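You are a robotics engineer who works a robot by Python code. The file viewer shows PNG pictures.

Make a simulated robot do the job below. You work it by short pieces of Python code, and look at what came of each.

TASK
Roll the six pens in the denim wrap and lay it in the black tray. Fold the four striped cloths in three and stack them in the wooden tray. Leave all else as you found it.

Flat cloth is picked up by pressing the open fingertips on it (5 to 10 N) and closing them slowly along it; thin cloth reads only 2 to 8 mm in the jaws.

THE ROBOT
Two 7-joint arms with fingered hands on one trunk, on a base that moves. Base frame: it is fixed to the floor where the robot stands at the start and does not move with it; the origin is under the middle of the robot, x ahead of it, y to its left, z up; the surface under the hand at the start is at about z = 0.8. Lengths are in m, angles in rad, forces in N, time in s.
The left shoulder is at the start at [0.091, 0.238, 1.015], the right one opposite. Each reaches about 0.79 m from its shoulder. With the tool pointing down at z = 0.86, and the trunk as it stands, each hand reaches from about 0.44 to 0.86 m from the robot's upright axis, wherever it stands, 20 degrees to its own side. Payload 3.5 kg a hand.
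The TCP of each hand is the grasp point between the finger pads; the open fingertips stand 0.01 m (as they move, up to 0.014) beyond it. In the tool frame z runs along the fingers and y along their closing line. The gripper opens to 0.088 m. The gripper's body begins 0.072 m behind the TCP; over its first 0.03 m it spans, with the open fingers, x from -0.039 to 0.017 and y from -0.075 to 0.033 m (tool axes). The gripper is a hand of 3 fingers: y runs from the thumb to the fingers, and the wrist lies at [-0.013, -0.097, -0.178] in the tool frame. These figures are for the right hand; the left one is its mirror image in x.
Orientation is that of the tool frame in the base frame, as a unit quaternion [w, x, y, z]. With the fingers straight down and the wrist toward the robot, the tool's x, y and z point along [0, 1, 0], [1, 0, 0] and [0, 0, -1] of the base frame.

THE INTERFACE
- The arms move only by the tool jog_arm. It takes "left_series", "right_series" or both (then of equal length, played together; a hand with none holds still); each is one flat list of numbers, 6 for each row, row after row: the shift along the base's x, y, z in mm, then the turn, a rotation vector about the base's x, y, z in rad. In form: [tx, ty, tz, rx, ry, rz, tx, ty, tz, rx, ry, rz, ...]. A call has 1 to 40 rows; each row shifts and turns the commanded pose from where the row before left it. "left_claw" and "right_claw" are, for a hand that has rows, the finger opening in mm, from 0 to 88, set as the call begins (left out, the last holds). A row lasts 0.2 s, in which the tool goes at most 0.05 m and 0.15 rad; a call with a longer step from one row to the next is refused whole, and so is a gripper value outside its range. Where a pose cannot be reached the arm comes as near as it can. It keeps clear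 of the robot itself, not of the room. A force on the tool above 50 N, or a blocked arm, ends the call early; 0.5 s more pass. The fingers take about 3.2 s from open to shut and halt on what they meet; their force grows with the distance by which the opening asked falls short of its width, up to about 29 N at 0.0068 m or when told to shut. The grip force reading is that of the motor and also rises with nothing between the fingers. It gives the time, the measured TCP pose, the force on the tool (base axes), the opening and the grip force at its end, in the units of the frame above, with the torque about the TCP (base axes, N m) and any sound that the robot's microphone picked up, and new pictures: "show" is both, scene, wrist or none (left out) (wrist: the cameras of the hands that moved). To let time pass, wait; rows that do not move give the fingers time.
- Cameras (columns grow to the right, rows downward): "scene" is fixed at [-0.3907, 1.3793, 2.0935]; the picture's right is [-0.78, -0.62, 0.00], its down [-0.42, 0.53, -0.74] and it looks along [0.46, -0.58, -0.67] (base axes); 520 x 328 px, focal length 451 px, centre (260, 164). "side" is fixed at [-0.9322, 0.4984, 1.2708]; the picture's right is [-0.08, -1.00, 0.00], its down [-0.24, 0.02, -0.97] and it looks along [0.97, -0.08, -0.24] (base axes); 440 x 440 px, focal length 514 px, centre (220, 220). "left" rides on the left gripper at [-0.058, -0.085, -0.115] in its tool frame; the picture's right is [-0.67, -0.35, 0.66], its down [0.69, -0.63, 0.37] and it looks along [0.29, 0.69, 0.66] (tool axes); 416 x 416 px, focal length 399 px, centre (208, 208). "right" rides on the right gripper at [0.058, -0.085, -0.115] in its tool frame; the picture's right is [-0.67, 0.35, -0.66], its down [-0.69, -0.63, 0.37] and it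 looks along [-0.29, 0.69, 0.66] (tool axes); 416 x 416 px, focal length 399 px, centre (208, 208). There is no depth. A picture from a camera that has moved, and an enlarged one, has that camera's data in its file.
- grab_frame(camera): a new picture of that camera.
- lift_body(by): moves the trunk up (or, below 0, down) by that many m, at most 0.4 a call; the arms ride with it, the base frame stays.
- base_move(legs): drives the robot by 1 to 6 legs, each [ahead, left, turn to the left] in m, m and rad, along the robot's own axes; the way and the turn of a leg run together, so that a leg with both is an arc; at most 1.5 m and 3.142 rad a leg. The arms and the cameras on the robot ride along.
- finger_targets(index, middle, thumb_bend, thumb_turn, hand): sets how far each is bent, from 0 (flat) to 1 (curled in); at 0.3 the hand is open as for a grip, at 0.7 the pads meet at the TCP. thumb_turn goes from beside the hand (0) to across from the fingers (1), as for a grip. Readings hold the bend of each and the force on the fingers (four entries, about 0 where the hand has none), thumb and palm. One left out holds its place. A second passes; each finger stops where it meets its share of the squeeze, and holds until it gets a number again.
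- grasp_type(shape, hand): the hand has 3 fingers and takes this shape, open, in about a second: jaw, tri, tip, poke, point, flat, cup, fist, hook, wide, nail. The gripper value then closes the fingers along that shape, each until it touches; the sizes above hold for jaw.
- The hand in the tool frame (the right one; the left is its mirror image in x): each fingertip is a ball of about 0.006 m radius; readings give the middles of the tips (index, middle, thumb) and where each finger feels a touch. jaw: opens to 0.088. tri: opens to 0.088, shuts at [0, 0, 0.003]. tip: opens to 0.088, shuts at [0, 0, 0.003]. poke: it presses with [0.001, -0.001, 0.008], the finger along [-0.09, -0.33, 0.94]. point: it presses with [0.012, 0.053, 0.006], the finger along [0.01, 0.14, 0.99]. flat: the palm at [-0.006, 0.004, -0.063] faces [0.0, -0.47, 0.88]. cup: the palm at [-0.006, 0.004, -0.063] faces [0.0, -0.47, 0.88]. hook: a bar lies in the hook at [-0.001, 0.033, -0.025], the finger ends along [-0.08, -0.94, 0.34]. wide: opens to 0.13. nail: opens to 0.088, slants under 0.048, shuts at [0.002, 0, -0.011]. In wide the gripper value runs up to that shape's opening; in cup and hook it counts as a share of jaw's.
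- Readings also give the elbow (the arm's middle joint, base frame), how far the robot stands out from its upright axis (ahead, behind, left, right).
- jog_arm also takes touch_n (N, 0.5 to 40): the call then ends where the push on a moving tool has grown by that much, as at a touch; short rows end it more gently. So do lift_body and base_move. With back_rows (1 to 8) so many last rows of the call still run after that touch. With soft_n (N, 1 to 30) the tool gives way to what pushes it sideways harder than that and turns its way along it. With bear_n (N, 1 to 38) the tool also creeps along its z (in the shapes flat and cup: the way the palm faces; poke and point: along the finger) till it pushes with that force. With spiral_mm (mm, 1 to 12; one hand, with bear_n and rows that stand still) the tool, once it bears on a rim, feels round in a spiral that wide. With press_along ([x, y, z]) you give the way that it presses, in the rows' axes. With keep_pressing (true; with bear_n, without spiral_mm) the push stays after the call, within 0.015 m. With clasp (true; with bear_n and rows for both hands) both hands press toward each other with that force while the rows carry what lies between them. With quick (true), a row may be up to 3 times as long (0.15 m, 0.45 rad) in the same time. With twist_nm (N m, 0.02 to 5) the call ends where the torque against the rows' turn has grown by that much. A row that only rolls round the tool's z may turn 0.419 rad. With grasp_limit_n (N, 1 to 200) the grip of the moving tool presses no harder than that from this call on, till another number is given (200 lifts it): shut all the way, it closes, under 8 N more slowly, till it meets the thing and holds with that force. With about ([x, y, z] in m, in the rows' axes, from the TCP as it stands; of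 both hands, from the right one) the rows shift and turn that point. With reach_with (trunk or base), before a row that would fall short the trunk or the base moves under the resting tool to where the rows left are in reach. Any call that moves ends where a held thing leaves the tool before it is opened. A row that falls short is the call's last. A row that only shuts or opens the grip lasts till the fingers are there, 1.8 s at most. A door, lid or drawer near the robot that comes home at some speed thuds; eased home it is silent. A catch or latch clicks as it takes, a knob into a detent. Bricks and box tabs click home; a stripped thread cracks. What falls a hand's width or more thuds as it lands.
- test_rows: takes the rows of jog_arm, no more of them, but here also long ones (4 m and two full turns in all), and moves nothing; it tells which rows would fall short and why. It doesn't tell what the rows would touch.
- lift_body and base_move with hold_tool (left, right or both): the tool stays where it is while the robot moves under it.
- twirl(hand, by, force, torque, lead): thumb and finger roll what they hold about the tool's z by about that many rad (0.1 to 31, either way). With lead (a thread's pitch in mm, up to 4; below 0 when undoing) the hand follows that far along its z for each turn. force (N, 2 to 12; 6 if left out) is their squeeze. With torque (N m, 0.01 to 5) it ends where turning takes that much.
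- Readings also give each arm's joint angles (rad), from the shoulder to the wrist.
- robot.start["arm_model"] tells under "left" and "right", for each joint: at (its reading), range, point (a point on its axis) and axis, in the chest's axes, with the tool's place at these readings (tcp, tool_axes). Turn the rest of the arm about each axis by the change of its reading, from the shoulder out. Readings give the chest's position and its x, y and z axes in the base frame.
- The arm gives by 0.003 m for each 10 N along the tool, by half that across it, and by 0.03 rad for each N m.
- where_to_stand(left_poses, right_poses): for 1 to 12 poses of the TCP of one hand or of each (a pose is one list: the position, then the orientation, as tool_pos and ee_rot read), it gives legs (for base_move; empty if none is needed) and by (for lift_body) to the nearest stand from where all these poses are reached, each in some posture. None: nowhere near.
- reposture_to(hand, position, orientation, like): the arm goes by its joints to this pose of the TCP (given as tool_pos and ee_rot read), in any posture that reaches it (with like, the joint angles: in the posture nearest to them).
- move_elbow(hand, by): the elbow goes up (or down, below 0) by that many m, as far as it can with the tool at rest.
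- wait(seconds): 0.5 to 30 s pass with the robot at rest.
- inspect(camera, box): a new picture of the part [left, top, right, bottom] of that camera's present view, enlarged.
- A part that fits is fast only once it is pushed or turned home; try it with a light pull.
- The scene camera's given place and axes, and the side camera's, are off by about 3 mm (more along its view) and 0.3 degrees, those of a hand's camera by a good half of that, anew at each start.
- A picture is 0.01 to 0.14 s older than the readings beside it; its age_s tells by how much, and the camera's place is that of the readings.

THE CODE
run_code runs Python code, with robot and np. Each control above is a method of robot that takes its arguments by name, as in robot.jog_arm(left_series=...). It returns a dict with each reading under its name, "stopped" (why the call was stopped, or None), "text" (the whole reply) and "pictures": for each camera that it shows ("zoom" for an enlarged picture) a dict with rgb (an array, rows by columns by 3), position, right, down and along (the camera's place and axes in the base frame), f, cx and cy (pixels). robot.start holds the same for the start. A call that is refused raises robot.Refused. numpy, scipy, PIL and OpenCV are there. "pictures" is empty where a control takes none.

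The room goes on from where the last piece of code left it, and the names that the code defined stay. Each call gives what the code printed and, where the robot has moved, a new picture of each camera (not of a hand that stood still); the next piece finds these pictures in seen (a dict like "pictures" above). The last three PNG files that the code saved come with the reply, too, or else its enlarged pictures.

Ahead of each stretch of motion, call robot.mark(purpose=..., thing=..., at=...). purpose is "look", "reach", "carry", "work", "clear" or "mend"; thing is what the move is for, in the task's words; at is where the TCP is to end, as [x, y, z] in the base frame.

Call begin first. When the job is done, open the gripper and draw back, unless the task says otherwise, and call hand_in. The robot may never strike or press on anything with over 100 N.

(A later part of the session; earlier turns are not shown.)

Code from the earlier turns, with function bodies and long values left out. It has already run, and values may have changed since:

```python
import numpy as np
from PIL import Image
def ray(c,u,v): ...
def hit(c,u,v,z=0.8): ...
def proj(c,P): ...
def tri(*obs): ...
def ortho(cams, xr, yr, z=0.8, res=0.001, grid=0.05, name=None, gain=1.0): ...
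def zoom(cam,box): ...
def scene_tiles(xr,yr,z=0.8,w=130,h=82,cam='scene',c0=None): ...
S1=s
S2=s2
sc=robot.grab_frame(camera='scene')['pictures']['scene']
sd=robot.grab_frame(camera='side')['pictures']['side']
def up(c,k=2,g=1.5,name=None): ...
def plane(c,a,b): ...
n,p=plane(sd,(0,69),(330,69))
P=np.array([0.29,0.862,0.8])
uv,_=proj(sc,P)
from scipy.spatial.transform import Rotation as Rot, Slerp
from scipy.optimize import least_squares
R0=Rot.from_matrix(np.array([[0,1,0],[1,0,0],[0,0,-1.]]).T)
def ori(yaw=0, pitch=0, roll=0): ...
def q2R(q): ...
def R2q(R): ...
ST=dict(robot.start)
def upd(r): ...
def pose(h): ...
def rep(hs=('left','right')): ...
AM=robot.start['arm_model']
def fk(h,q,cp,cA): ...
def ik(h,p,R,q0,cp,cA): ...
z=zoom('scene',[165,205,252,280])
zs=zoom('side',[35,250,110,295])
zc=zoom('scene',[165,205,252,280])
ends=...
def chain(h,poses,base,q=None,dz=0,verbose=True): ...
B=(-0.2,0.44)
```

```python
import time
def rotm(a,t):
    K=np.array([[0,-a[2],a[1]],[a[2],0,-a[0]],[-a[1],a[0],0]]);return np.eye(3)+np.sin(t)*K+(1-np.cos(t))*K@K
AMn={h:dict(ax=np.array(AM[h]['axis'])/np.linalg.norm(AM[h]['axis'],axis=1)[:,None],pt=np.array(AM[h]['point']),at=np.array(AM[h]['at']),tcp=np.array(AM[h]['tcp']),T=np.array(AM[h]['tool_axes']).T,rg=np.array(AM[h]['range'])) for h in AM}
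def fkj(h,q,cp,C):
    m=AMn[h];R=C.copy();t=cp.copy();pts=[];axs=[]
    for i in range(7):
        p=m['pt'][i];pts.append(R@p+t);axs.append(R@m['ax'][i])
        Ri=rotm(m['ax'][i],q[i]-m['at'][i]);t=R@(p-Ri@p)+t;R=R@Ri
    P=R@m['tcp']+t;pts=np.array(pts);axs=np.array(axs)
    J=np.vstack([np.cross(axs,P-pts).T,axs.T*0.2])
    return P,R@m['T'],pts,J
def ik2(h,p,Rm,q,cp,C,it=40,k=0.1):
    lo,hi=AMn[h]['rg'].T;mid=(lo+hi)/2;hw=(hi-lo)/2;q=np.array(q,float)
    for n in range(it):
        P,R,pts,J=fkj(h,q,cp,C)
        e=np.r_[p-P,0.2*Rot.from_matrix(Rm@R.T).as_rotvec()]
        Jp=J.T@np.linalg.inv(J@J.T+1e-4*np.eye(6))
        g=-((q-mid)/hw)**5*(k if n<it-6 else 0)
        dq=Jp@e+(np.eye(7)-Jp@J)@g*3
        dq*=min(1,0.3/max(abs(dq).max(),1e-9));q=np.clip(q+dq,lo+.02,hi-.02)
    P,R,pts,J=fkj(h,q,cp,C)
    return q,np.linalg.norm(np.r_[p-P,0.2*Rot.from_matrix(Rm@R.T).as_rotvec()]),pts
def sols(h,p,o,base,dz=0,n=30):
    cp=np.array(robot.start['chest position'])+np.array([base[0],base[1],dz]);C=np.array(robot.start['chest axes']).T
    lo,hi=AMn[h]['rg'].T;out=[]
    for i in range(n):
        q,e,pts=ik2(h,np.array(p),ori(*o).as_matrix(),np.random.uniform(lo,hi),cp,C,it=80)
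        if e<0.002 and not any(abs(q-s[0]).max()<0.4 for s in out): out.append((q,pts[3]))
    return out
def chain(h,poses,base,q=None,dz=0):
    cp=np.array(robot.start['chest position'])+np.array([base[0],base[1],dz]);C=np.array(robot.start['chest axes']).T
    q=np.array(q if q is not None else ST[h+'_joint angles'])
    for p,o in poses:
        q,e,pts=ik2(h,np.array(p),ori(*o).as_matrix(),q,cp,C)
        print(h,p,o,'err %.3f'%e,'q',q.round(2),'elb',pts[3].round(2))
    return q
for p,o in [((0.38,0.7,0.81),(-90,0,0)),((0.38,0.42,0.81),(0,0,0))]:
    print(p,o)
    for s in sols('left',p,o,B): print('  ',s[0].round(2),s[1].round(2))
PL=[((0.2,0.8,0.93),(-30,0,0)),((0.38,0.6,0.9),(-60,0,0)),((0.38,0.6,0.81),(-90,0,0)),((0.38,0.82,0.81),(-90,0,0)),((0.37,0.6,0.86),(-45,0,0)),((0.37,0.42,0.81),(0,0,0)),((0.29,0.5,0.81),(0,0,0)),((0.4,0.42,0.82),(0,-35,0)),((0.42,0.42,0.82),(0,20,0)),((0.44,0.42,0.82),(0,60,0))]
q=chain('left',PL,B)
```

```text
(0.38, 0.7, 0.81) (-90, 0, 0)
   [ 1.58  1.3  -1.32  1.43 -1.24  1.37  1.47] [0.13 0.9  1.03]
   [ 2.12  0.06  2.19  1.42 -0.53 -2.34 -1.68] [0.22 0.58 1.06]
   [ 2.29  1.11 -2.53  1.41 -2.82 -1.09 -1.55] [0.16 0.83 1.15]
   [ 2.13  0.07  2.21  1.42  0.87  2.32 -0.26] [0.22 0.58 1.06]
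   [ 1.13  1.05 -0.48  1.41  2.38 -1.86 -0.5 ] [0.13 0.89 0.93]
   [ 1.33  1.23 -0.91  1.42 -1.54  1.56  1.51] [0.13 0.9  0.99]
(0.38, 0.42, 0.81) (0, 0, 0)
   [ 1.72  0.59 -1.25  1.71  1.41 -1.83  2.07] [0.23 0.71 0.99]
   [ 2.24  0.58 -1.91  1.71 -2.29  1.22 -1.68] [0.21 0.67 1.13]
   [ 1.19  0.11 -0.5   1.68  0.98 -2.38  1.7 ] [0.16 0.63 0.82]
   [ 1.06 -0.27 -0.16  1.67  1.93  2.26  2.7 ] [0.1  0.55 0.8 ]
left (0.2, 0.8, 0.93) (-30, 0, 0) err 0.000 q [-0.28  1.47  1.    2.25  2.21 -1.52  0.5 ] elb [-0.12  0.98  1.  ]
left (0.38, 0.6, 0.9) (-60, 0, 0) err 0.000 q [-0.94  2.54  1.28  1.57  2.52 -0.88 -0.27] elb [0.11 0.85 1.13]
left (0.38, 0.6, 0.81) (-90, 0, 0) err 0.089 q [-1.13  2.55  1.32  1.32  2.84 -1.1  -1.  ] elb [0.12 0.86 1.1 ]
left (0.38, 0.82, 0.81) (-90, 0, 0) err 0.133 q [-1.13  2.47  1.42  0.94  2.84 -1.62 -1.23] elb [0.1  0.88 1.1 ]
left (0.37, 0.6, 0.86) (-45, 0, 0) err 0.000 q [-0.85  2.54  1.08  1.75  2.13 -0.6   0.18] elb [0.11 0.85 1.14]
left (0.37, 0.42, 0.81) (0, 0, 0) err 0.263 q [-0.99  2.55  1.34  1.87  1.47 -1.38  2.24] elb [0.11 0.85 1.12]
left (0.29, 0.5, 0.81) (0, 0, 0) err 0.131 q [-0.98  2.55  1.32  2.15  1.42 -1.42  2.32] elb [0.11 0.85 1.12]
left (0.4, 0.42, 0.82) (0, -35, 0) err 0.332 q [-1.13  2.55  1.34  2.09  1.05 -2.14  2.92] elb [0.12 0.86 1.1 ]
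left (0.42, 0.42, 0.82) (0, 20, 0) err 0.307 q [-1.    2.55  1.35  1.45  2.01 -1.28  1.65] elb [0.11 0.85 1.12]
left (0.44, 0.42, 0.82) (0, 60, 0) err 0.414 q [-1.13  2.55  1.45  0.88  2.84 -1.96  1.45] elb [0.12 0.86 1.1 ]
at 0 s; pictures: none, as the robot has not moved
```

```python
PL=[((0.38,0.6,0.81),(-90,0,0)),((0.38,0.82,0.81),(-90,0,0)),((0.37,0.6,0.86),(-45,0,0)),((0.37,0.42,0.81),(0,0,0)),((0.29,0.5,0.81),(0,0,0)),((0.4,0.42,0.82),(0,-30,0)),((0.42,0.42,0.82),(0,20,0)),((0.44,0.42,0.82),(0,45,0)),((0.44,0.42,0.82),(0,65,0))]
for B in [(-0.2,0.44),(-0.15,0.35)]:
  for q0 in [[1.58,1.3,-1.32,1.43,-1.24,1.37,1.47],[2.29,1.11,-2.53,1.41,-2.82,-1.09,-1.55],[1.13,1.05,-0.48,1.41,2.38,-1.86,-0.5]]:
    print(B,q0);chain('left',PL,B,q0)
```

```text
(-0.2, 0.44) [1.58, 1.3, -1.32, 1.43, -1.24, 1.37, 1.47]
left (0.38, 0.6, 0.81) (-90, 0, 0) err 0.000 q [ 1.63  1.14 -1.31  1.52 -1.32  1.23  1.78] elb [0.16 0.87 1.02]
left (0.38, 0.82, 0.81) (-90, 0, 0) err 0.000 q [ 1.5   1.38 -1.3   1.14 -1.26  1.65  1.05] elb [0.11 0.92 1.03]
left (0.37, 0.6, 0.86) (-45, 0, 0) err 0.000 q [ 1.21  1.07 -0.57  1.91 -2.28  1.53  2.88] elb [0.13 0.88 0.94]
left (0.37, 0.42, 0.81) (0, 0, 0) err 0.200 q [ 1.33  0.47 -0.76  1.88 -2.84  2.09  2.98] elb [0.19 0.72 0.88]
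left (0.29, 0.5, 0.81) (0, 0, 0) err 0.205 q [ 1.15  0.72 -0.67  2.31 -2.84  2.31  2.98] elb [0.16 0.81 0.87]
left (0.4, 0.42, 0.82) (0, -30, 0) err 0.310 q [ 0.92  0.46 -0.64  2.29 -2.84  1.69  2.98] elb [0.11 0.75 0.79]
left (0.42, 0.42, 0.82) (0, 20, 0) err 0.099 q [ 1.57  0.33 -0.74  1.21 -2.84  2.12  2.98] elb [0.22 0.66 0.94]
left (0.44, 0.42, 0.82) (0, 45, 0) err 0.026 q [ 1.98  0.03 -1.45  0.05 -2.01  2.02  2.84] elb [0.2  0.54 1.02]
left (0.44, 0.42, 0.82) (0, 65, 0) err 0.081 q [ 2.01  0.06 -1.77  0.05 -1.6   2.24  2.77] elb [0.2  0.54 1.02]
(-0.2, 0.44) [2.29, 1.11, -2.53, 1.41, -2.82, -1.09, -1.55]
left (0.38, 0.6, 0.81) (-90, 0, 0) err 0.001 q [ 2.36  0.91 -2.55  1.5  -2.72 -0.9  -1.57] elb [0.18 0.77 1.16]
left (0.38, 0.82, 0.81) (-90, 0, 0) err 0.000 q [ 2.11  1.27 -2.4   1.13 -2.84 -1.44 -1.53] elb [0.14 0.88 1.11]
left (0.37, 0.6, 0.86) (-45, 0, 0) err 0.128 q [ 2.76  0.94 -2.55  1.95 -2.65 -0.2  -1.28] elb [0.11 0.76 1.25]
left (0.37, 0.42, 0.81) (0, 0, 0) err 0.000 q [ 2.26  0.58 -1.93  1.75 -2.29  1.22 -1.64] elb [0.21 0.67 1.13]
left (0.29, 0.5, 0.81) (0, 0, 0) err 0.000 q [ 2.24  0.86 -1.92  2.23 -2.55  1.4  -1.51] elb [0.19 0.75 1.14]
left (0.4, 0.42, 0.82) (0, -30, 0) err 0.000 q [ 2.46  0.31 -2.3   1.86 -2.84  1.39 -0.98] elb [0.19 0.59 1.16]
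left (0.42, 0.42, 0.82) (0, 20, 0) err 0.000 q [ 2.12  0.5  -1.77  1.18 -1.8   1.34 -2.4 ] elb [0.22 0.66 1.09]
left (0.44, 0.42, 0.82) (0, 45, 0) err 0.074 q [ 2.01  0.06 -1.84  0.11 -1.55  1.97 -2.98] elb [0.2  0.54 1.02]
left (0.44, 0.42, 0.82) (0, 65, 0) err 0.124 q [ 2.01  0.09 -1.86  0.11 -1.41  2.22 -2.98] elb [0.21 0.55 1.02]
(-0.2, 0.44) [1.13, 1.05, -0.48, 1.41, 2.38, -1.86, -0.5]
left (0.38, 0.6, 0.81) (-90, 0, 0) err 0.000 q [ 1.22  0.89 -0.56  1.5   2.21 -1.75 -0.33] elb [0.16 0.84 0.91]
left (0.38, 0.82, 0.81) (-90, 0, 0) err 0.000 q [ 1.09  1.13 -0.36  1.12  2.53 -2.12 -0.67] elb [0.11 0.9  0.94]
left (0.37, 0.6, 0.86) (-45, 0, 0) err 0.000 q [ 1.27  1.14 -0.68  1.91  1.76 -1.42  0.61] elb [0.13 0.89 0.97]
left (0.37, 0.42, 0.81) (0, 0, 0) err 0.000 q [ 1.74  0.6  -1.29  1.75  1.43 -1.83  2.12] elb [0.23 0.72 1.  ]
left (0.29, 0.5, 0.81) (0, 0, 0) err 0.000 q [ 1.79  0.9  -1.43  2.23  1.48 -1.85  2.37] elb [0.2  0.8  1.04]
left (0.4, 0.42, 0.82) (0, -30, 0) err 0.000 q [ 1.25  0.39 -0.95  1.86  0.52 -1.98  1.88] elb [0.18 0.7  0.85]
left (0.42, 0.42, 0.82) (0, 20, 0) err 0.000 q [ 1.74  0.43 -1.06  1.18  1.73 -1.9   1.67] elb [0.23 0.67 0.99]
left (0.44, 0.42, 0.82) (0, 45, 0) err 0.025 q [ 1.96  0.03 -0.57  0.05  1.56 -2.02  1.1 ] elb [0.2  0.54 1.04]
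left (0.44, 0.42, 0.82) (0, 65, 0) err 0.094 q [ 1.92  0.11 -0.16  0.05  1.28 -2.2   1.18] elb [0.22 0.58 1.04]
(-0.15, 0.35) [1.58, 1.3, -1.32, 1.43, -1.24, 1.37, 1.47]
left (0.38, 0.6, 0.81) (-90, 0, 0) err 0.000 q [ 1.49  1.43 -1.25  1.7  -1.26  1.26  1.63] elb [0.15 0.84 1.04]
left (0.38, 0.82, 0.81) (-90, 0, 0) err 0.000 q [ 1.4   1.53 -1.29  1.09 -1.26  1.8   0.78] elb [0.12 0.85 1.04]
left (0.37, 0.6, 0.86) (-45, 0, 0) err 0.000 q [ 1.39  1.64 -1.03  2.08 -1.7   0.96  2.9 ] elb [0.09 0.86 1.06]
left (0.37, 0.42, 0.81) (0, 0, 0) err 0.190 q [ 1.14  0.71 -0.64  2.22 -2.84  2.23  2.98] elb [0.21 0.72 0.87]
left (0.29, 0.5, 0.81) (0, 0, 0) err 0.162 q [ 0.87  0.9  -0.4   2.49 -2.84  2.35  2.98] elb [0.14 0.78 0.85]
left (0.4, 0.42, 0.82) (0, -30, 0) err 0.276 q [ 0.71  0.6  -0.47  2.49 -2.84  1.76  2.98] elb [0.11 0.72 0.77]
left (0.42, 0.42, 0.82) (0, 20, 0) err 0.101 q [ 1.38  0.61 -0.67  1.68 -2.84  2.32  2.98] elb [0.25 0.67 0.91]
left (0.44, 0.42, 0.82) (0, 45, 0) err 0.020 q [ 1.65  0.52 -0.92  1.02 -2.65  2.33  2.98] elb [0.28 0.61 0.97]
left (0.44, 0.42, 0.82) (0, 65, 0) err 0.014 q [ 1.95  0.3  -1.85  0.37 -1.65  2.29  2.73] elb [0.28 0.53 1.02]
(-0.15, 0.35) [2.29, 1.11, -2.53, 1.41, -2.82, -1.09, -1.55]
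left (0.38, 0.6, 0.81) (-90, 0, 0) err 0.052 q [ 2.43  1.21 -2.55  1.68 -2.84 -0.92 -1.6 ] elb [0.18 0.76 1.17]
left (0.38, 0.82, 0.81) (-90, 0, 0) err 0.005 q [ 2.05  1.45 -2.38  1.07 -2.84 -1.62 -1.58] elb [0.14 0.82 1.1 ]
left (0.37, 0.6, 0.86) (-45, 0, 0) err 0.243 q [ 2.95  1.31 -2.55  2.17 -2.84 -0.37 -1.02] elb [0.1  0.77 1.24]
left (0.37, 0.42, 0.81) (0, 0, 0) err 0.000 q [ 2.21  0.9  -1.92  2.14 -2.52  1.33 -1.59] elb [0.24 0.68 1.14]
left (0.29, 0.5, 0.81) (0, 0, 0) err 0.023 q [ 2.08  1.24 -1.86  2.49 -2.76  1.53 -1.64] elb [0.2  0.77 1.11]
left (0.4, 0.42, 0.82) (0, -30, 0) err 0.029 q [ 2.66  0.26 -2.55  2.22 -2.84  1.37 -0.51] elb [0.2  0.48 1.21]
left (0.42, 0.42, 0.82) (0, 20, 0) err 0.000 q [ 2.13  0.85 -1.8   1.67 -1.91  1.28 -2.22] elb [0.25 0.67 1.12]
left (0.44, 0.42, 0.82) (0, 45, 0) err 0.000 q [ 2.01  0.61 -1.72  1.03 -1.64  1.74 -2.92] elb [0.28 0.61 1.07]
left (0.44, 0.42, 0.82) (0, 65, 0) err 0.132 q [ 1.93  0.28 -1.89  0.28 -1.67  2.34 -2.98] elb [0.27 0.52 1.01]
(-0.15, 0.35) [1.13, 1.05, -0.48, 1.41, 2.38, -1.86, -0.5]
left (0.38, 0.6, 0.81) (-90, 0, 0) err 0.000 q [ 0.99  1.15 -0.43  1.68  2.37 -1.75 -0.43] elb [0.14 0.82 0.93]
left (0.38, 0.82, 0.81) (-90, 0, 0) err 0.000 q [ 0.93  1.29 -0.29  1.06  2.7  -2.22 -0.81] elb [0.12 0.85 0.95]
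left (0.37, 0.6, 0.86) (-45, 0, 0) err 0.000 q [ 0.92  1.43 -0.4   2.06  1.92 -1.31  0.4 ] elb [0.1  0.86 0.98]
left (0.37, 0.42, 0.81) (0, 0, 0) err 0.000 q [ 1.66  0.91 -1.29  2.14  1.44 -1.86  2.21] elb [0.25 0.72 1.01]
left (0.29, 0.5, 0.81) (0, 0, 0) err 0.020 q [ 1.56  1.24 -1.28  2.49  1.42 -1.87  2.31] elb [0.19 0.8  1.02]
left (0.4, 0.42, 0.82) (0, -30, 0) err 0.000 q [ 0.99  0.59 -0.81  2.23  0.53 -2.05  1.8 ] elb [0.18 0.69 0.81]
left (0.42, 0.42, 0.82) (0, 20, 0) err 0.000 q [ 1.71  0.82 -1.2   1.66  1.84 -1.8   1.78] elb [0.26 0.69 1.01]
left (0.44, 0.42, 0.82) (0, 45, 0) err 0.000 q [ 1.78  0.59 -1.22  1.02  2.32 -2.08  1.52] elb [0.28 0.62 1.01]
left (0.44, 0.42, 0.82) (0, 65, 0) err 0.009 q [ 1.8   0.15 -0.19  0.19  1.83 -2.78  1.56] elb [0.27 0.51 1.  ]
at 0 s; pictures: none, as the robot has not moved
```

```python
from scipy.interpolate import PchipInterpolator
def state(h):
    p,R=pose(h);return np.r_[p,(R*R0.inv()).as_euler('ZYX',degrees=True)]
def mkrows(wp,v=0.04,w=0.12,start=None,nmin=1,ease=True):
    # wp: {hand:[(x,y,z,yaw,pitch,roll),...]} same count for both hands
    S={h:np.array([ (start or {}).get(h,state(h)) ]+[np.array(a,float) for a in wp[h]]) for h in wp}
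    m=len(next(iter(S.values())));seg=np.zeros(m-1)
    for h,s in S.items():
        for i in range(m-1):
            seg[i]=max(seg[i],np.linalg.norm(s[i+1,:3]-s[i,:3])/v,(ori(*s[i+1,3:])*ori(*s[i,3:]).inv()).magnitude()/w,1e-3)
    T=np.r_[0,np.cumsum(seg)];n=max(nmin,int(np.ceil(T[-1]))+(1 if ease and T[-1]>1.5 else 0))
    while True:
        wts=np.ones(n)
        if ease and n>2: wts[0]=wts[-1]=0.5
        tt=np.r_[0,np.cumsum(wts)]/wts.sum()*T[-1];out={};ok=True
        for h,s in S.items():
            Q=PchipInterpolator(T,s)(tt);rows=[]
            for i in range(n):
                d=(Q[i+1,:3]-Q[i,:3])*1000;r=(ori(*Q[i+1,3:])*ori(*Q[i,3:]).inv()).as_rotvec()
                ok&=np.linalg.norm(d)<49 and np.linalg.norm(r)<0.147
                rows+=[float(round(x,4)) for x in np.r_[d,r]]
            out[h+'_series']=rows
        if ok: return out
        n+=1
def go(left=None,right=None,v=0.04,w=0.12,test=False,nmin=1,hold=0,start=None,quiet=False,**kw):
    wp={h:a for h,a in (('left',left),('right',right)) if a is not None}
    R=mkrows(wp,v,w,start,nmin)
    for k in R: R[k]+=[0.]*6*hold
    if test:
        r=robot.test_rows(**R);print(len(next(iter(R.values())))//6,'rows:',r['text']);return r
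    r=upd(robot.jog_arm(**R,**kw))
    if not quiet: rep(list(wp))
    extra=[l for l in r['text'].split('\n') if l.split(':')[0] not in r and not l.startswith('at ')]
    if extra: print('   >>',extra)
    return r
def jog(**kw):
    r=upd(robot.jog_arm(**kw));rep([h for h in ('left','right') if h+'_series' in kw])
    extra=[l for l in r['text'].split('\n') if l.split(':')[0] not in r and not l.startswith('at ')]
    if extra: print('   >>',extra)
    return r
robot.mark(purpose='reach',thing='pens',at=[0.376,0.604,0.90])
r=upd(robot.base_move(legs=[[-0.187,0.40,0]],hold_tool='right'))
print(r['text'])
```

```text
time: 9.4
left_tool_pos: [0.1178, 0.8711, 0.9279]
left_ee_rot: [-0.001, 0.703, 0.711, -0.001]
left_ft_force: [1.2, -0.7, -1.2]
left_torque: [-0.04, -0.15, 0.0]
left_width: 0.0877
left_grip_force: 0.1
left_shape: jaw
left_bend: [0.3, 0.3, 0.3, 0.97]
left_finger forces: [0.0, 0.1, 0.0, 0.0, 0.1, 0.0]
left_fingertips: [[-0.005, 0.049, 0.0019], [0.0089, 0.05, 0.0032], [0.0002, -0.0501, 0.0011]]
left_joint angles: [-0.84, 1.124, 1.491, 2.339, 2.119, -1.491, 0.648]
left_elbow: [-0.252, 0.909, 1.012]
right_tool_pos: [0.4591, 0.0949, 1.0132]
right_ee_rot: [-0.001, 0.703, 0.711, -0.002]
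right_ft_force: [0.8, -2.0, -2.3]
right_torque: [0.32, 0.0, 0.26]
right_width: 0.0877
right_grip_force: 0.0
right_shape: jaw
right_bend: [0.3, 0.3, 0.3, 0.97]
right_finger forces: [0.0, 0.0, 0.0, 0.0, 0.0, 0.1]
right_fingertips: [[0.0047, 0.049, 0.0021], [-0.0087, 0.0509, 0.0032], [0.0003, -0.0493, 0.0014]]
right_joint angles: [2.248, 1.449, -1.651, 1.536, -1.902, 1.349, -2.923]
right_elbow: [0.105, -0.046, 1.148]
trunk travel left (down, up): [-0.105, 0.349]
robot x, y, heading: [-0.1945, 0.4057, 0.015]
stands out: [0.71, 0.25, 0.57, 0.53]
chest position: [-0.1244, 0.4064, 1.0151]
chest axes: [[0.9481, 0.0128, -0.3177], [-0.0138, 0.9999, -0.0008], [0.3177, 0.0051, 0.9482]]
at 9 s; pictures: scene, right, left, side
```

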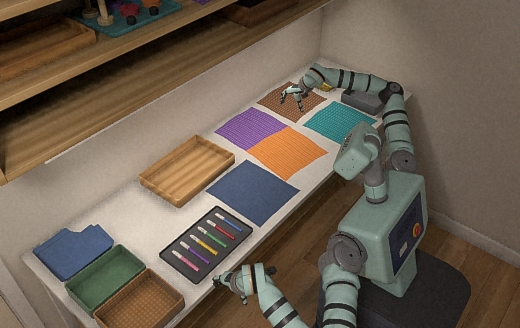

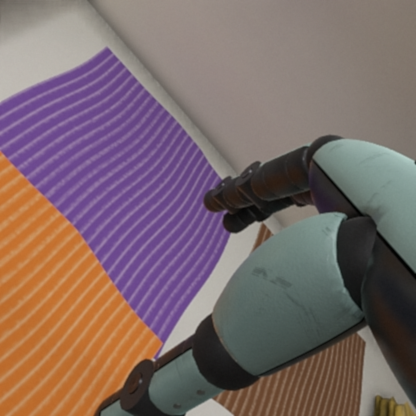

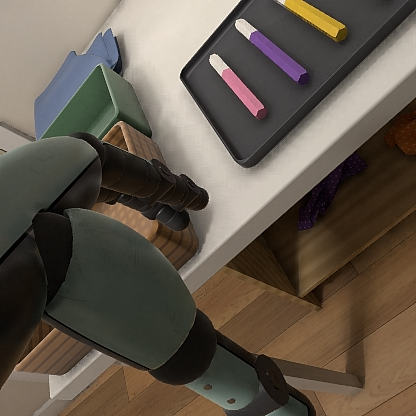

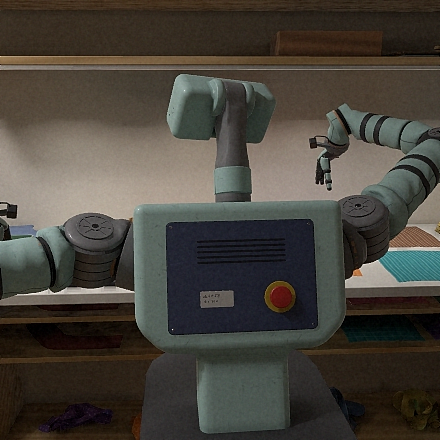

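```python
T1=scene_tiles((0.2,0.85),(-0.55,0.9),w=104,h=66)
ortho(T1,(0.2,0.85),(-0.55,0.6),name='a.png',gain=1.3)
a=ortho(seen['left'],(0.22,0.5),(0.66,0.92),z=0.811,res=0.0005,gain=1.3);b=ortho(T1,(0.22,0.5),(0.66,0.92),z=0.811,res=0.0005,gain=1.3)
Image.fromarray(np.hstack([a,b])).save('b.png')
go(left=[(0.376,0.604,0.89,-90,0,0)],test=True)
def cur(): return np.array(ST['chest position']),np.array(ST['chest axes']).T
cp,C=cur()
q,e,pts=ik2('left',np.array([0.376,0.604,0.90]),ori(-90).as_matrix(),[1.22,0.89,-0.56,1.5,2.21,-1.75,-0.33],cp,C);print(q,e,pts[3])
q0=np.array(ST['left_joint angles'])
for t in np.linspace(0,1,9):
    P,R,pts,_=fkj('left',q0+(q-q0)*t,cp,C);print(P.round(3),pts[3].round(2))
qL=q
```

```text
15 rows: every row is in reach
left fingertips at the last pose, as now bent (base frame): [[0.369, 0.554, 0.89], [0.383, 0.553, 0.889], [0.374, 0.653, 0.891]]
[ 1.36382825  1.04978844 -0.57170509  1.51309127  2.46673113 -1.88193202
 -0.23368752] 8.449132218463527e-16 [0.15812175 0.83627665 0.97271416]
[0.115 0.869 0.931] [-0.25  0.91  1.01]
[0.142 0.863 0.902] [-0.22  0.92  0.96]
[0.178 0.842 0.876] [-0.17  0.92  0.91]
[0.219 0.808 0.857] [-0.12  0.92  0.88]
[0.26  0.764 0.849] [-0.05  0.91  0.87]
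[0.297 0.716 0.85 ] [0.01 0.9  0.87]
[0.328 0.67  0.86 ] [0.07 0.88 0.89]
[0.354 0.631 0.876] [0.12 0.86 0.93]
[0.376 0.604 0.9  ] [0.16 0.84 0.97]
at 9 s; pictures: scene, side, a.png, b.png
```

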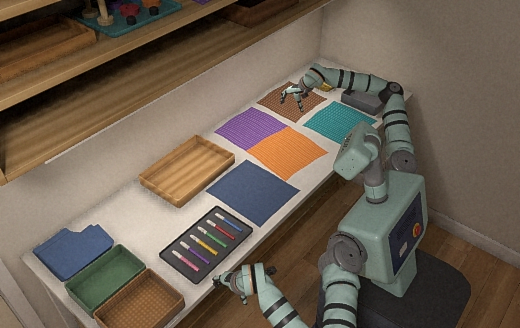

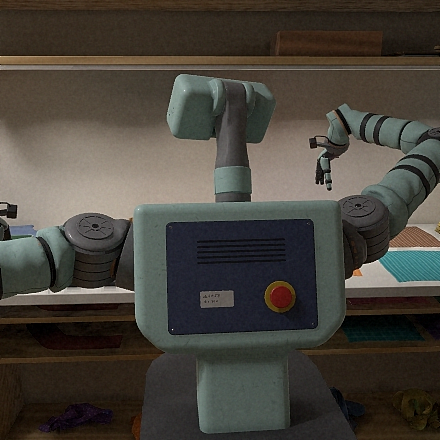

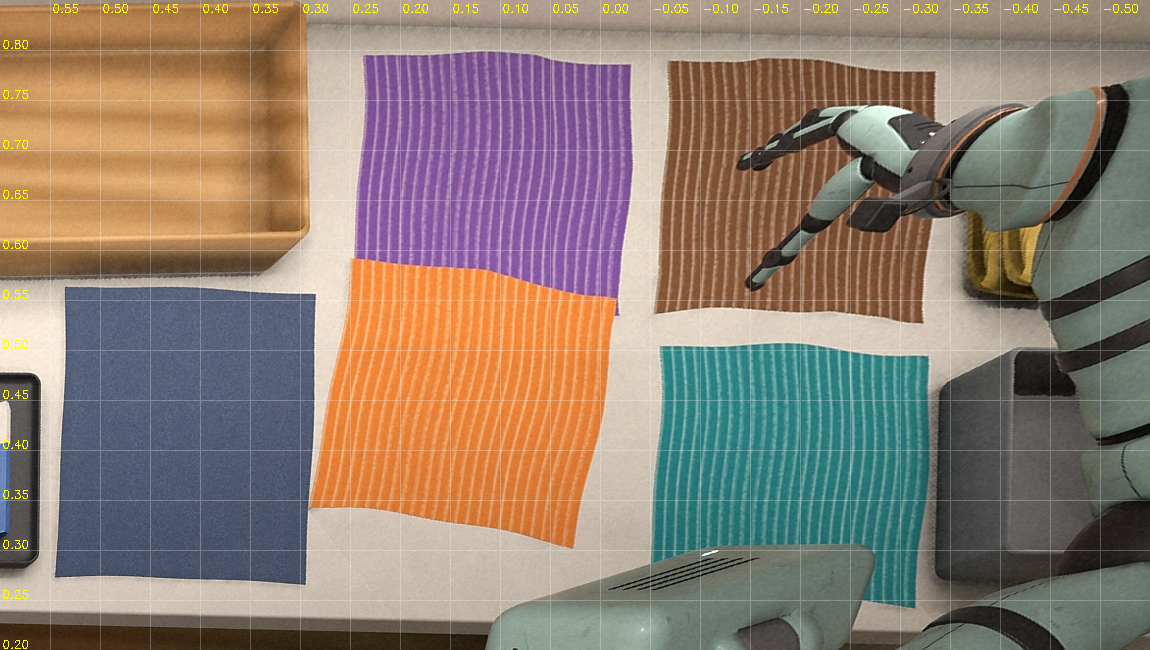

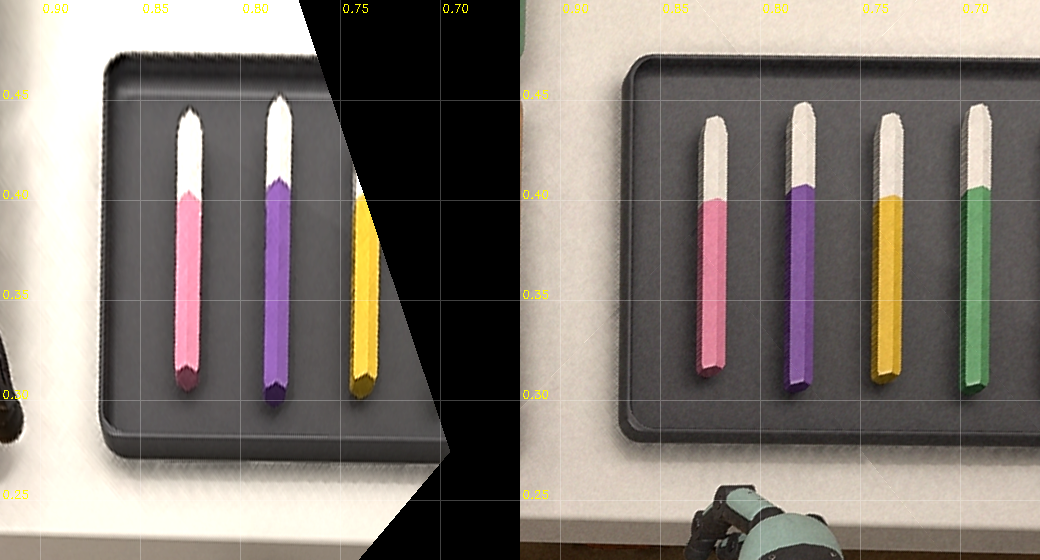

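```python
robot.mark(purpose='reach',thing='blue pen',at=[0.377,0.605,0.811])
r=upd(robot.reposture_to(hand='left',position=[0.377,0.612,0.905],orientation=R2q(ori(-90)),like=[float(x) for x in qL]))
rep('left')
L=robot.grab_frame(camera='left')['pictures']['left']
ortho(L,(0.26,0.52),(0.45,0.80),z=0.811,res=0.0005,gain=1.3,name='a.png')
```

```text
t 13.5 stopped: None base [-0.1945, 0.4056, 0.015] chest [-0.1224, 0.4054, 1.0147]
  left [0.3767 0.6122 0.9046] ypr [-90.1   0.1  -0. ] F [1.0, -1.3, -3.0] w 0.0877 g 0.0 ff [0.0, 0.0, 0.0, 0.1, 0.0, 0.0] elb [0.154, 0.843, 0.979] q [1.374, 1.082, -0.574, 1.525, 2.496, -1.888, -0.232]
at 13 s; pictures: scene, left, side, a.png
```

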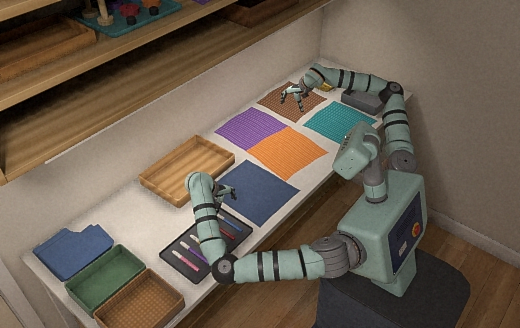

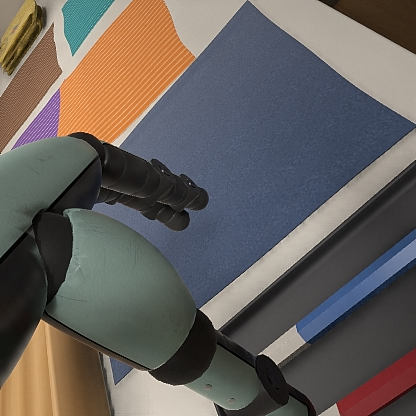

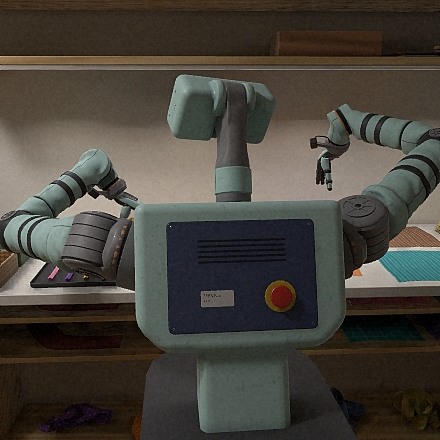

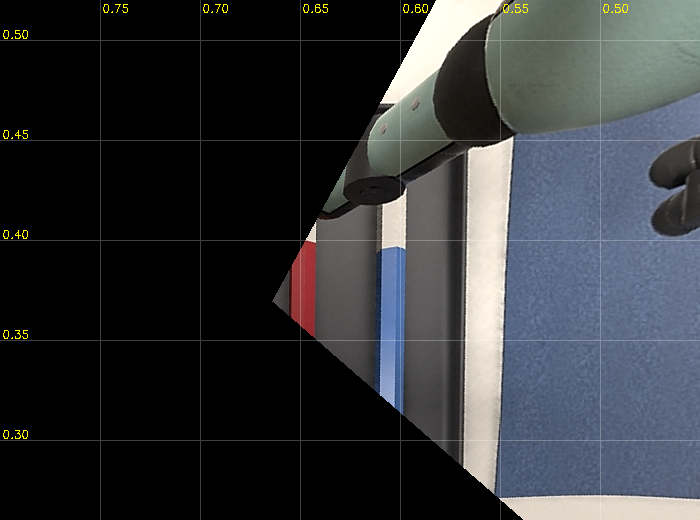

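```python
go(left=[(0.376,0.6045,0.85,-90,0,0),(0.376,0.6045,0.824,-90,0,0)],nmin=10,left_claw=32)
print(ST['left_fingertips'])
r=jog(left_series=[0,0,-2,0,0,0]*7,touch_n=5)
print(r['text'])
```

```text
t 15.7 stopped: None base [-0.1945, 0.4056, 0.015] chest [-0.1223, 0.4054, 1.0147]
  left [0.3761 0.6039 0.8246] ypr [-90.1   0.1  -0. ] F [0.9, 0.5, 0.5] w 0.0314 g 0.1 ff [0.1, 0.0, 0.0, 0.0, 0.0, 0.0] elb [0.144, 0.84, 0.932] q [1.206, 1.009, -0.56, 1.557, 2.316, -1.763, -0.351]
[[-0.0057, 0.0223, 0.0034], [0.0092, 0.0223, 0.0035], [0.0, -0.0234, 0.0021]]
t 17.6 stopped: stopped in row 7 (left hand): the force on the tool changed by as much as was asked; the commanded pose now lies on the row's line, as far along as the tool got base [-0.1945, 0.4056, 0.015] chest [-0.1228, 0.4057, 1.0147]
  left [0.3756 0.6044 0.8166] ypr [-89.9  -0.2   0.1] F [1.0, 0.0, 2.4] w 0.0311 g 0.1 ff [0.0, 3.5, 0.1, 0.0, 0.1, 0.0] elb [0.142, 0.841, 0.926] q [1.185, 1.004, -0.555, 1.557, 2.299, -1.747, -0.367]
time: 17.6
left_tool_pos: [0.3756, 0.6044, 0.8166]
left_ee_rot: [0.002, 1.0, 0.001, 0.001]
left_ft_force: [1.0, 0.0, 2.4]
left_torque: [0.04, -0.15, -0.06]
left_width: 0.0311
left_grip_force: 0.1
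left_shape: jaw
left_bend: [0.55, 0.57, 0.56, 1.0]
left_finger forces: [0.0, 3.5, 0.1, 0.0, 0.1, 0.0]
left_fingertips: [[-0.0057, 0.0223, 0.0034], [0.0091, 0.0212, 0.0027], [0.0, -0.0234, 0.0021]]
left_touch: [-, [0.0089, 0.0311, 0.0005], -]
left_joint angles: [1.185, 1.004, -0.555, 1.557, 2.299, -1.747, -0.367]
left_elbow: [0.142, 0.841, 0.926]
right_tool_pos: [0.459, 0.0941, 1.0132]
right_ee_rot: [-0.001, 0.703, 0.711, -0.001]
right_ft_force: [0.3, -0.9, 1.2]
right_torque: [0.19, 0.18, 0.16]
right_width: 0.0877
right_grip_force: 0.1
right_shape: jaw
right_bend: [0.3, 0.3, 0.3, 0.97]
right_finger forces: [0.0, 0.0, 0.1, 0.0, 0.1, 0.0]
right_fingertips: [[0.0047, 0.049, 0.0021], [-0.0087, 0.0509, 0.0032], [0.0003, -0.0493, 0.0014]]
right_joint angles: [2.255, 1.454, -1.653, 1.543, -1.904, 1.353, -2.922]
right_elbow: [0.1039, -0.047, 1.149]
left joints allow a turn about the tool's z of: [0.873, -2.443]
trunk travel left (down, up): [-0.105, 0.35]
robot x, y, heading: [-0.1945, 0.4056, 0.015]
stands out: [0.71, 0.25, 0.51, 0.53]
chest position: [-0.1228, 0.4057, 1.0147]
chest axes: [[0.9475, 0.0131, -0.3194], [-0.0138, 0.9999, -0.0001], [0.3194, 0.0045, 0.9476]]
stopped in row 7 (left hand): the force on the tool changed by as much as was asked; the commanded pose now lies on the row's line, as far along as the tool got
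at 18 s; pictures: scene, left, side
```

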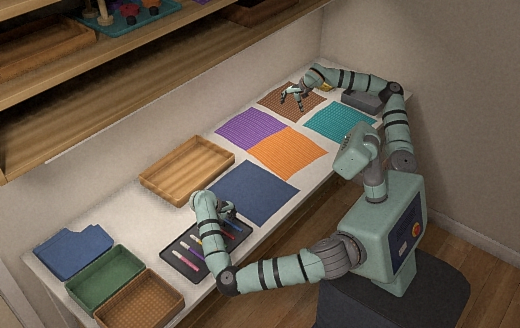

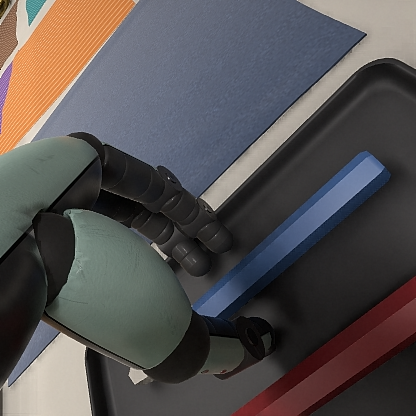

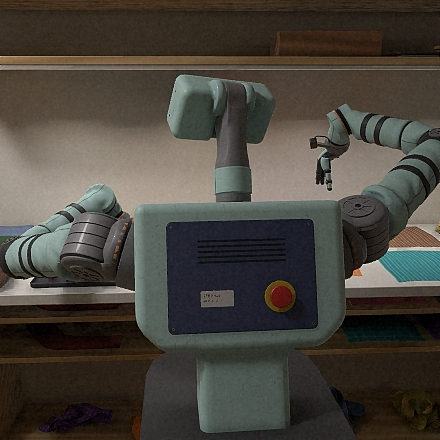

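```python
r=jog(left_series=[0,0,0,0,0,0]+[0,0,-0.5,0,0,0]*3+[0]*6*3,left_claw=0,grasp_limit_n=7)
print(ST['left_fingertips'],r.get('left_touch'))
```

```text
t 20.1 stopped: None base [-0.1945, 0.4056, 0.015] chest [-0.1228, 0.4052, 1.0148]
  left [0.3757 0.6041 0.8165] ypr [-89.9  -0.1  -0. ] F [1.6, -1.1, 3.0] w 0.0089 g 6.7 ff [7.8, 2.0, 0.0, 0.1, 6.8, 0.1] elb [0.142, 0.84, 0.927] q [1.187, 1.002, -0.557, 1.555, 2.299, -1.749, -0.367]
[[-0.0049, 0.009, 0.0041], [0.009, 0.0086, 0.0029], [-0.0006, -0.0123, 0.0019]] [[-0.0055, 0.0057, 0.0056], [0.009, 0.0052, 0.0045], [-0.0005, -0.0092, 0.0036]]
at 20 s; pictures: scene, left, side
```

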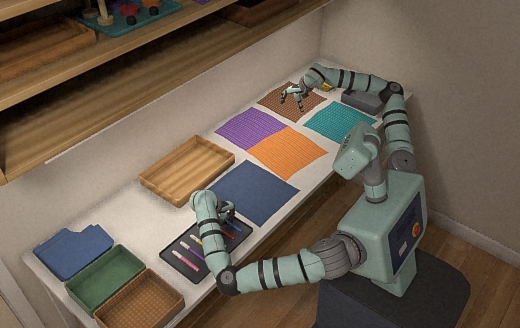

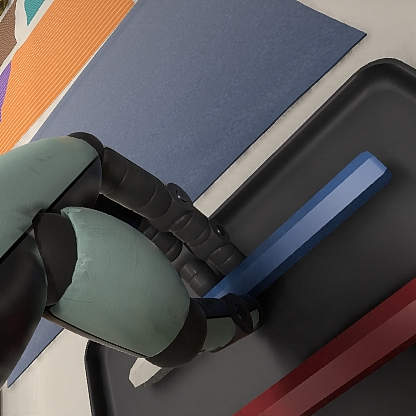

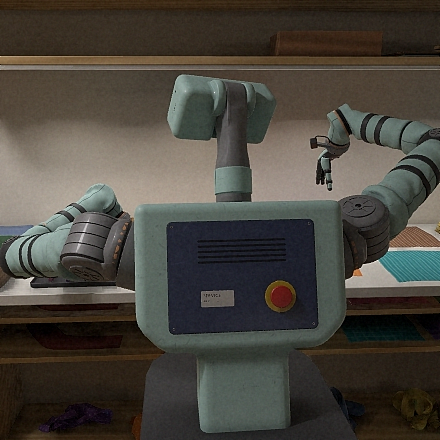

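```python
robot.mark(purpose='carry',thing='blue pen',at=[0.355,0.417,0.816])
r=jog(left_series=[0,0,4,0,0,0,0,0,8,0,0,0,0,0,12,0,0,0,0,-4,12,0,0,0])
print(ST['left_fingertips'],r.get('left_touch'))
```

```text
t 21.4 stopped: None base [-0.1945, 0.4056, 0.015] chest [-0.1224, 0.4053, 1.0147]
  left [0.3762 0.6003 0.8504] ypr [-90.   0.   0.] F [1.7, -2.1, -3.3] w 0.0089 g 7.4 ff [4.4, 2.0, 0.1, 0.0, 5.6, 0.1] elb [0.15, 0.84, 0.947] q [1.264, 1.028, -0.571, 1.56, 2.363, -1.789, -0.302]
[[-0.0049, 0.009, 0.0041], [0.009, 0.0086, 0.0029], [-0.0006, -0.0123, 0.0019]] [[-0.0044, 0.0049, 0.004], [0.0103, 0.0049, 0.003], [-0.0004, -0.0094, 0.0035]]
at 21 s; pictures: scene, left, side
```

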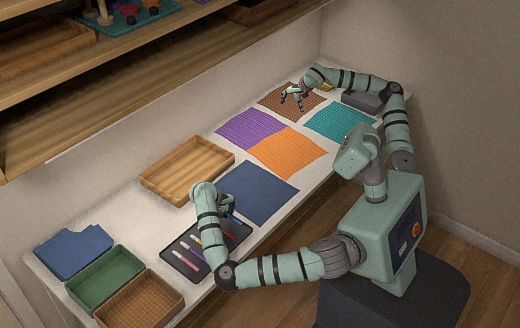

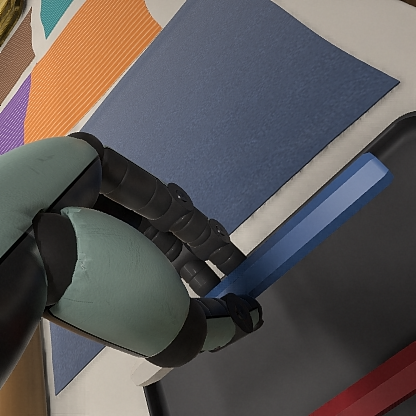

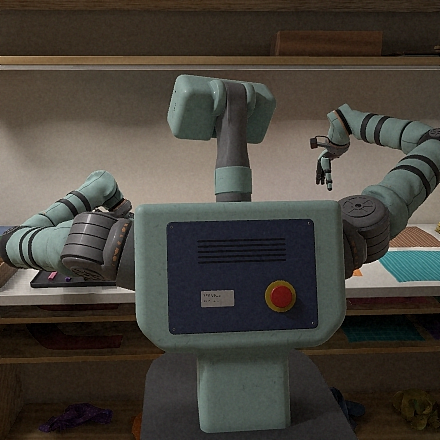

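```python
go(left=[(0.383,0.50,0.865,-45,0,0),(0.383,0.418,0.835,-1.8,0,0),(0.383,0.418,0.8145,-1.8,0,0)],w=0.135)
print(ST['left_fingertips'],ST.get('left_touch'))
```

```text
t 25.4 stopped: None base [-0.1945, 0.4056, 0.015] chest [-0.1223, 0.4045, 1.0147]
  left [0.3829 0.4176 0.8145] ypr [-1.8 -0.1  0.1] F [0.9, -1.0, -2.2] w 0.0089 g 7.2 ff [4.4, 1.9, 0.0, 0.1, 5.6, 0.0] elb [0.223, 0.714, 0.973] q [1.623, 0.66, -1.143, 1.82, 1.403, -1.901, 2.016]
[[-0.0049, 0.009, 0.0041], [0.009, 0.0086, 0.0029], [-0.0006, -0.0123, 0.0019]] [[-0.0056, 0.0052, 0.0043], [0.0098, 0.0041, 0.0043], [-0.0001, -0.0093, 0.0037]]
at 25 s; pictures: scene, left, side
```

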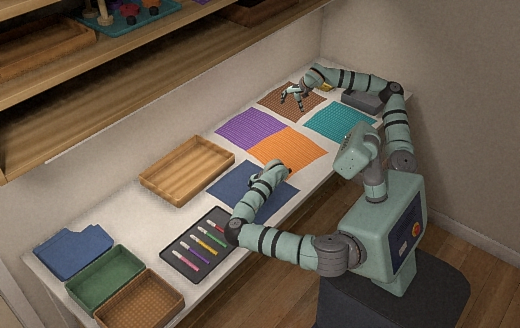

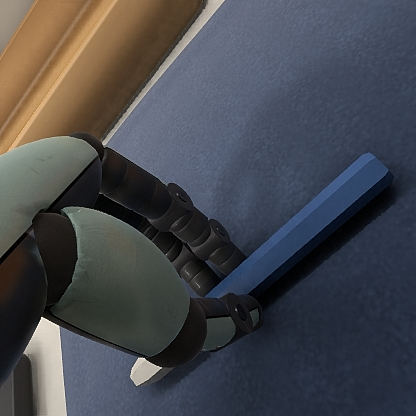

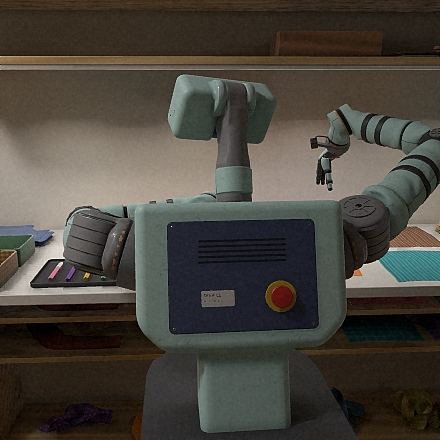

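```python
robot.mark(purpose='clear',thing='blue pen',at=[0.383,0.43,0.85])
jog(left_series=[0,0,-0.5,0,0,0]+[0]*12,left_claw=24)
go(left=[(0.383,0.42,0.838,-1.8,0,0),(0.381,0.45,0.86,-12,0,0)])
L=robot.grab_frame(camera='left')['pictures']['left']
ortho(L,(0.26,0.52),(0.28,0.56),z=0.808,res=0.0005,gain=1.3,name='a.png')
```

```text
t 27.2 stopped: None base [-0.1945, 0.4056, 0.015] chest [-0.1223, 0.4046, 1.0147]
  left [0.3829 0.4177 0.8146] ypr [-1.8 -0.1  0.1] F [0.9, -1.0, -2.0] w 0.0244 g 0.0 ff [0.0, 0.0, 0.0, 0.0, 0.1, 0.1] elb [0.223, 0.714, 0.973] q [1.623, 0.66, -1.143, 1.82, 1.403, -1.901, 2.016]
t 28.5 stopped: None base [-0.1945, 0.4056, 0.015] chest [-0.1222, 0.4048, 1.0142]
  left [0.3816 0.4505 0.8606] ypr [-11.8   0.1  -0.2] F [-0.2, -2.7, -2.6] w 0.0244 g 0.1 ff [0.1, 0.0, 0.1, 0.0, 0.0, 0.0] elb [0.211, 0.756, 0.986] q [1.606, 0.806, -1.002, 1.911, 1.499, -1.831, 1.735]
at 28 s; pictures: scene, left, side, a.png
```

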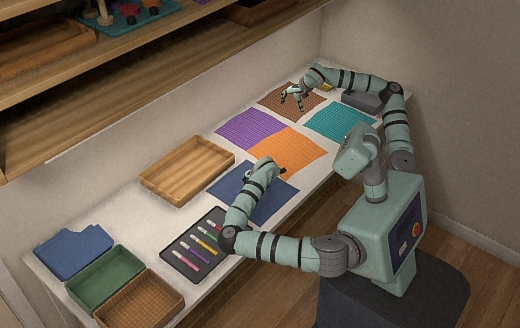

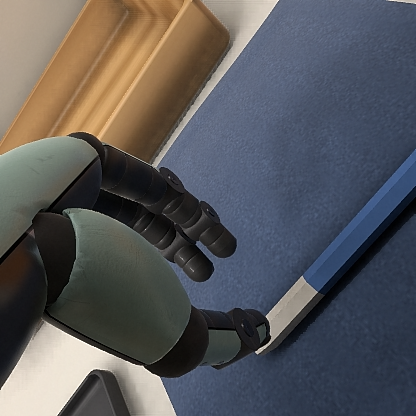

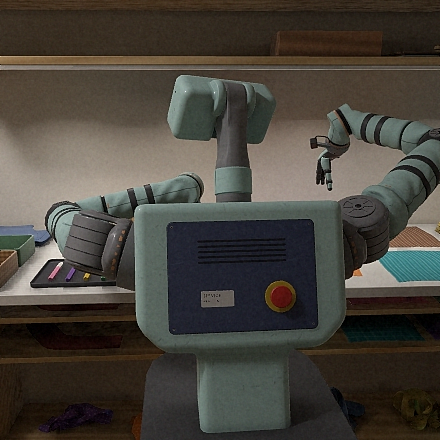

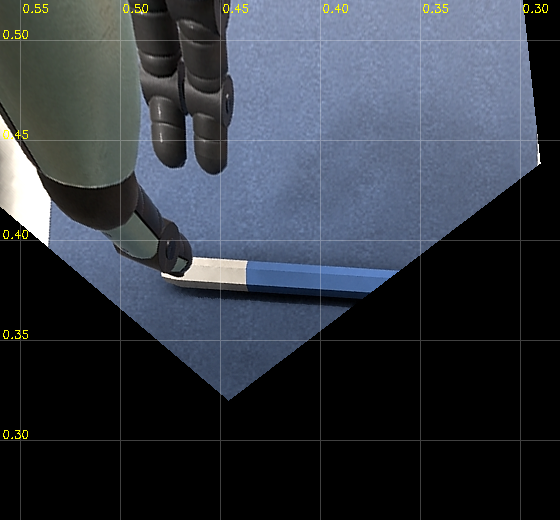

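```python
PENS={'red':(0.377,0.6487),'green':(0.378,0.6927),'yellow':(0.378,0.7368),'purple':(0.379,0.7808),'pink':(0.379,0.825)}
def pick_pen(nm):
    x,y=PENS[nm]
    robot.mark(purpose='reach',thing=nm+' pen',at=[x,y,0.815])
    s=state('left')
    go(left=[(x,(s[1]+y)/2+0.02,0.87,(s[3]-90)/2-5,0,0),(x,y,0.842,-90,0,0),(x,y,0.8155,-90,0,0)],w=0.135,left_claw=24,quiet=True)
    r=jog(left_series=[0]*6,left_claw=0,grasp_limit_n=7)
    print(ST['left_fingertips'],r.get('left_touch'))
    return ST['left_width']>0.006 and ST['left_grip_force']>3
ok=pick_pen('red');print(ok)
if ok:
    robot.mark(purpose='carry',thing='red pen',at=[0.366,0.418,0.819])
    x,y=PENS['red']
    go(left=[(x,y,0.84,-90,0,0),(0.372,0.53,0.865,-45,-8,0),(0.365,0.418,0.838,-1.8,-20,0),(0.3655,0.418,0.824,-1.8,-20,0)],w=0.135)
    print(ST['left_fingertips'],ST.get('left_touch'))
```

```text
t 33.3 stopped: None base [-0.1945, 0.4056, 0.015] chest [-0.1228, 0.4056, 1.0143]
  left [0.3769 0.6499 0.8165] ypr [-90.3  -0.2   0. ] F [0.2, 0.4, 5.1] w 0.0089 g 7.2 ff [3.0, 3.7, 0.0, 0.1, 10.6, 0.0] elb [0.128, 0.86, 0.939] q [1.166, 1.093, -0.56, 1.499, 2.395, -1.77, -0.48]
[[-0.0054, 0.0086, 0.0027], [0.0109, 0.0086, 0.0037], [0.0006, -0.0128, 0.0028]] [[-0.0051, 0.0047, 0.0042], [0.0094, 0.0052, 0.0039], [-0.002, -0.0105, 0.0067]]
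True
t 34.5 stopped: stopped in row 4 (left hand): the held thing left the tool; the commanded pose is now the measured one base [-0.1945, 0.4056, 0.015] chest [-0.1222, 0.4056, 1.0142]
  left [0.3758 0.6335 0.8505] ypr [-84.4  -0.9  -0. ] F [0.9, 0.3, -0.8] w 0.0 g 3.3 ff [0.0, 0.0, 0.0, 0.0, 0.0, 0.0] elb [0.129, 0.863, 0.955] q [1.213, 1.129, -0.56, 1.58, 2.374, -1.705, -0.328]
[[-0.0049, 0.0028, 0.0022], [0.0097, 0.0026, 0.0025], [0.0008, -0.0051, 0.0015]] [[-0.0051, 0.0047, 0.0042], [0.0094, 0.0052, 0.0039], [-0.002, -0.0105, 0.0067]]
at 34 s; pictures: scene, left, side
```

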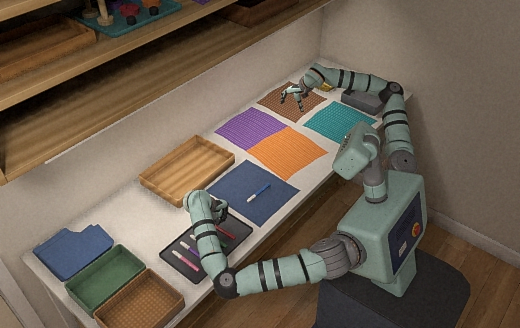

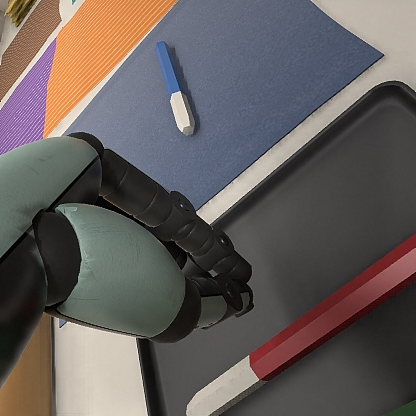

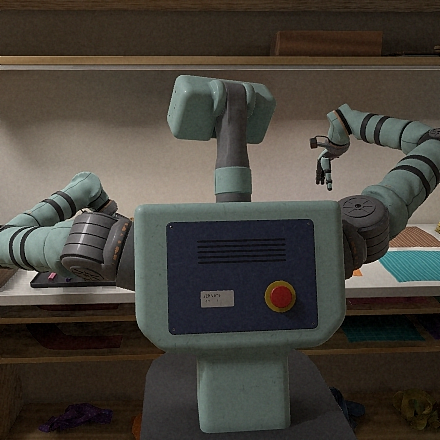

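```python
robot.mark(purpose='mend',thing='red pen',at=[0.377,0.649,0.812])
L=seen['left']
ortho(L,(0.26,0.52),(0.50,0.78),z=0.8105,res=0.0005,gain=1.3,name='a.png')
r=upd(robot.grasp_type(shape='nail',hand='left'));print(r['text'])
```

```text
time: 35.4
left_tool_pos: [0.3758, 0.6333, 0.8502]
left_ee_rot: [0.007, 0.999, 0.049, 0.0]
left_ft_force: [0.3, 0.1, -0.2]
left_torque: [-0.14, 0.1, -0.05]
left_width: 0.0814
left_grip_force: 0.1
left_shape: nail
left_bend: [0.32, 0.91, 0.32, 0.98]
left_finger forces: [0.1, 0.1, 0.0, 0.1, 0.0, 0.1]
left_fingertips: [[-0.0013, 0.047, 0.0034], [0.0066, -0.005, -0.037], [-0.0007, -0.0468, 0.0016]]
left_joint angles: [1.213, 1.129, -0.56, 1.58, 2.372, -1.707, -0.328]
left_elbow: [0.129, 0.863, 0.955]
right_tool_pos: [0.4591, 0.0939, 1.0132]
right_ee_rot: [-0.001, 0.703, 0.711, -0.001]
right_ft_force: [0.1, -1.8, -3.2]
right_torque: [0.34, -0.08, 0.21]
right_width: 0.0877
right_grip_force: 0.0
right_shape: jaw
right_bend: [0.3, 0.3, 0.3, 0.97]
right_finger forces: [0.0, 0.1, 0.0, 0.1, 0.0, 0.0]
right_fingertips: [[0.0047, 0.049, 0.0021], [-0.0087, 0.0509, 0.0032], [0.0003, -0.0493, 0.0014]]
right_joint angles: [2.257, 1.456, -1.653, 1.543, -1.904, 1.354, -2.922]
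right_elbow: [0.104, -0.047, 1.148]
trunk travel left (down, up): [-0.105, 0.35]
robot x, y, heading: [-0.1945, 0.4056, 0.015]
stands out: [0.71, 0.25, 0.53, 0.53]
chest position: [-0.1223, 0.4055, 1.0143]
chest axes: [[0.9472, 0.0131, -0.3204], [-0.0138, 0.9999, 0.0], [0.3203, 0.0044, 0.9473]]
at 35 s; pictures: scene, left, side, a.png
```

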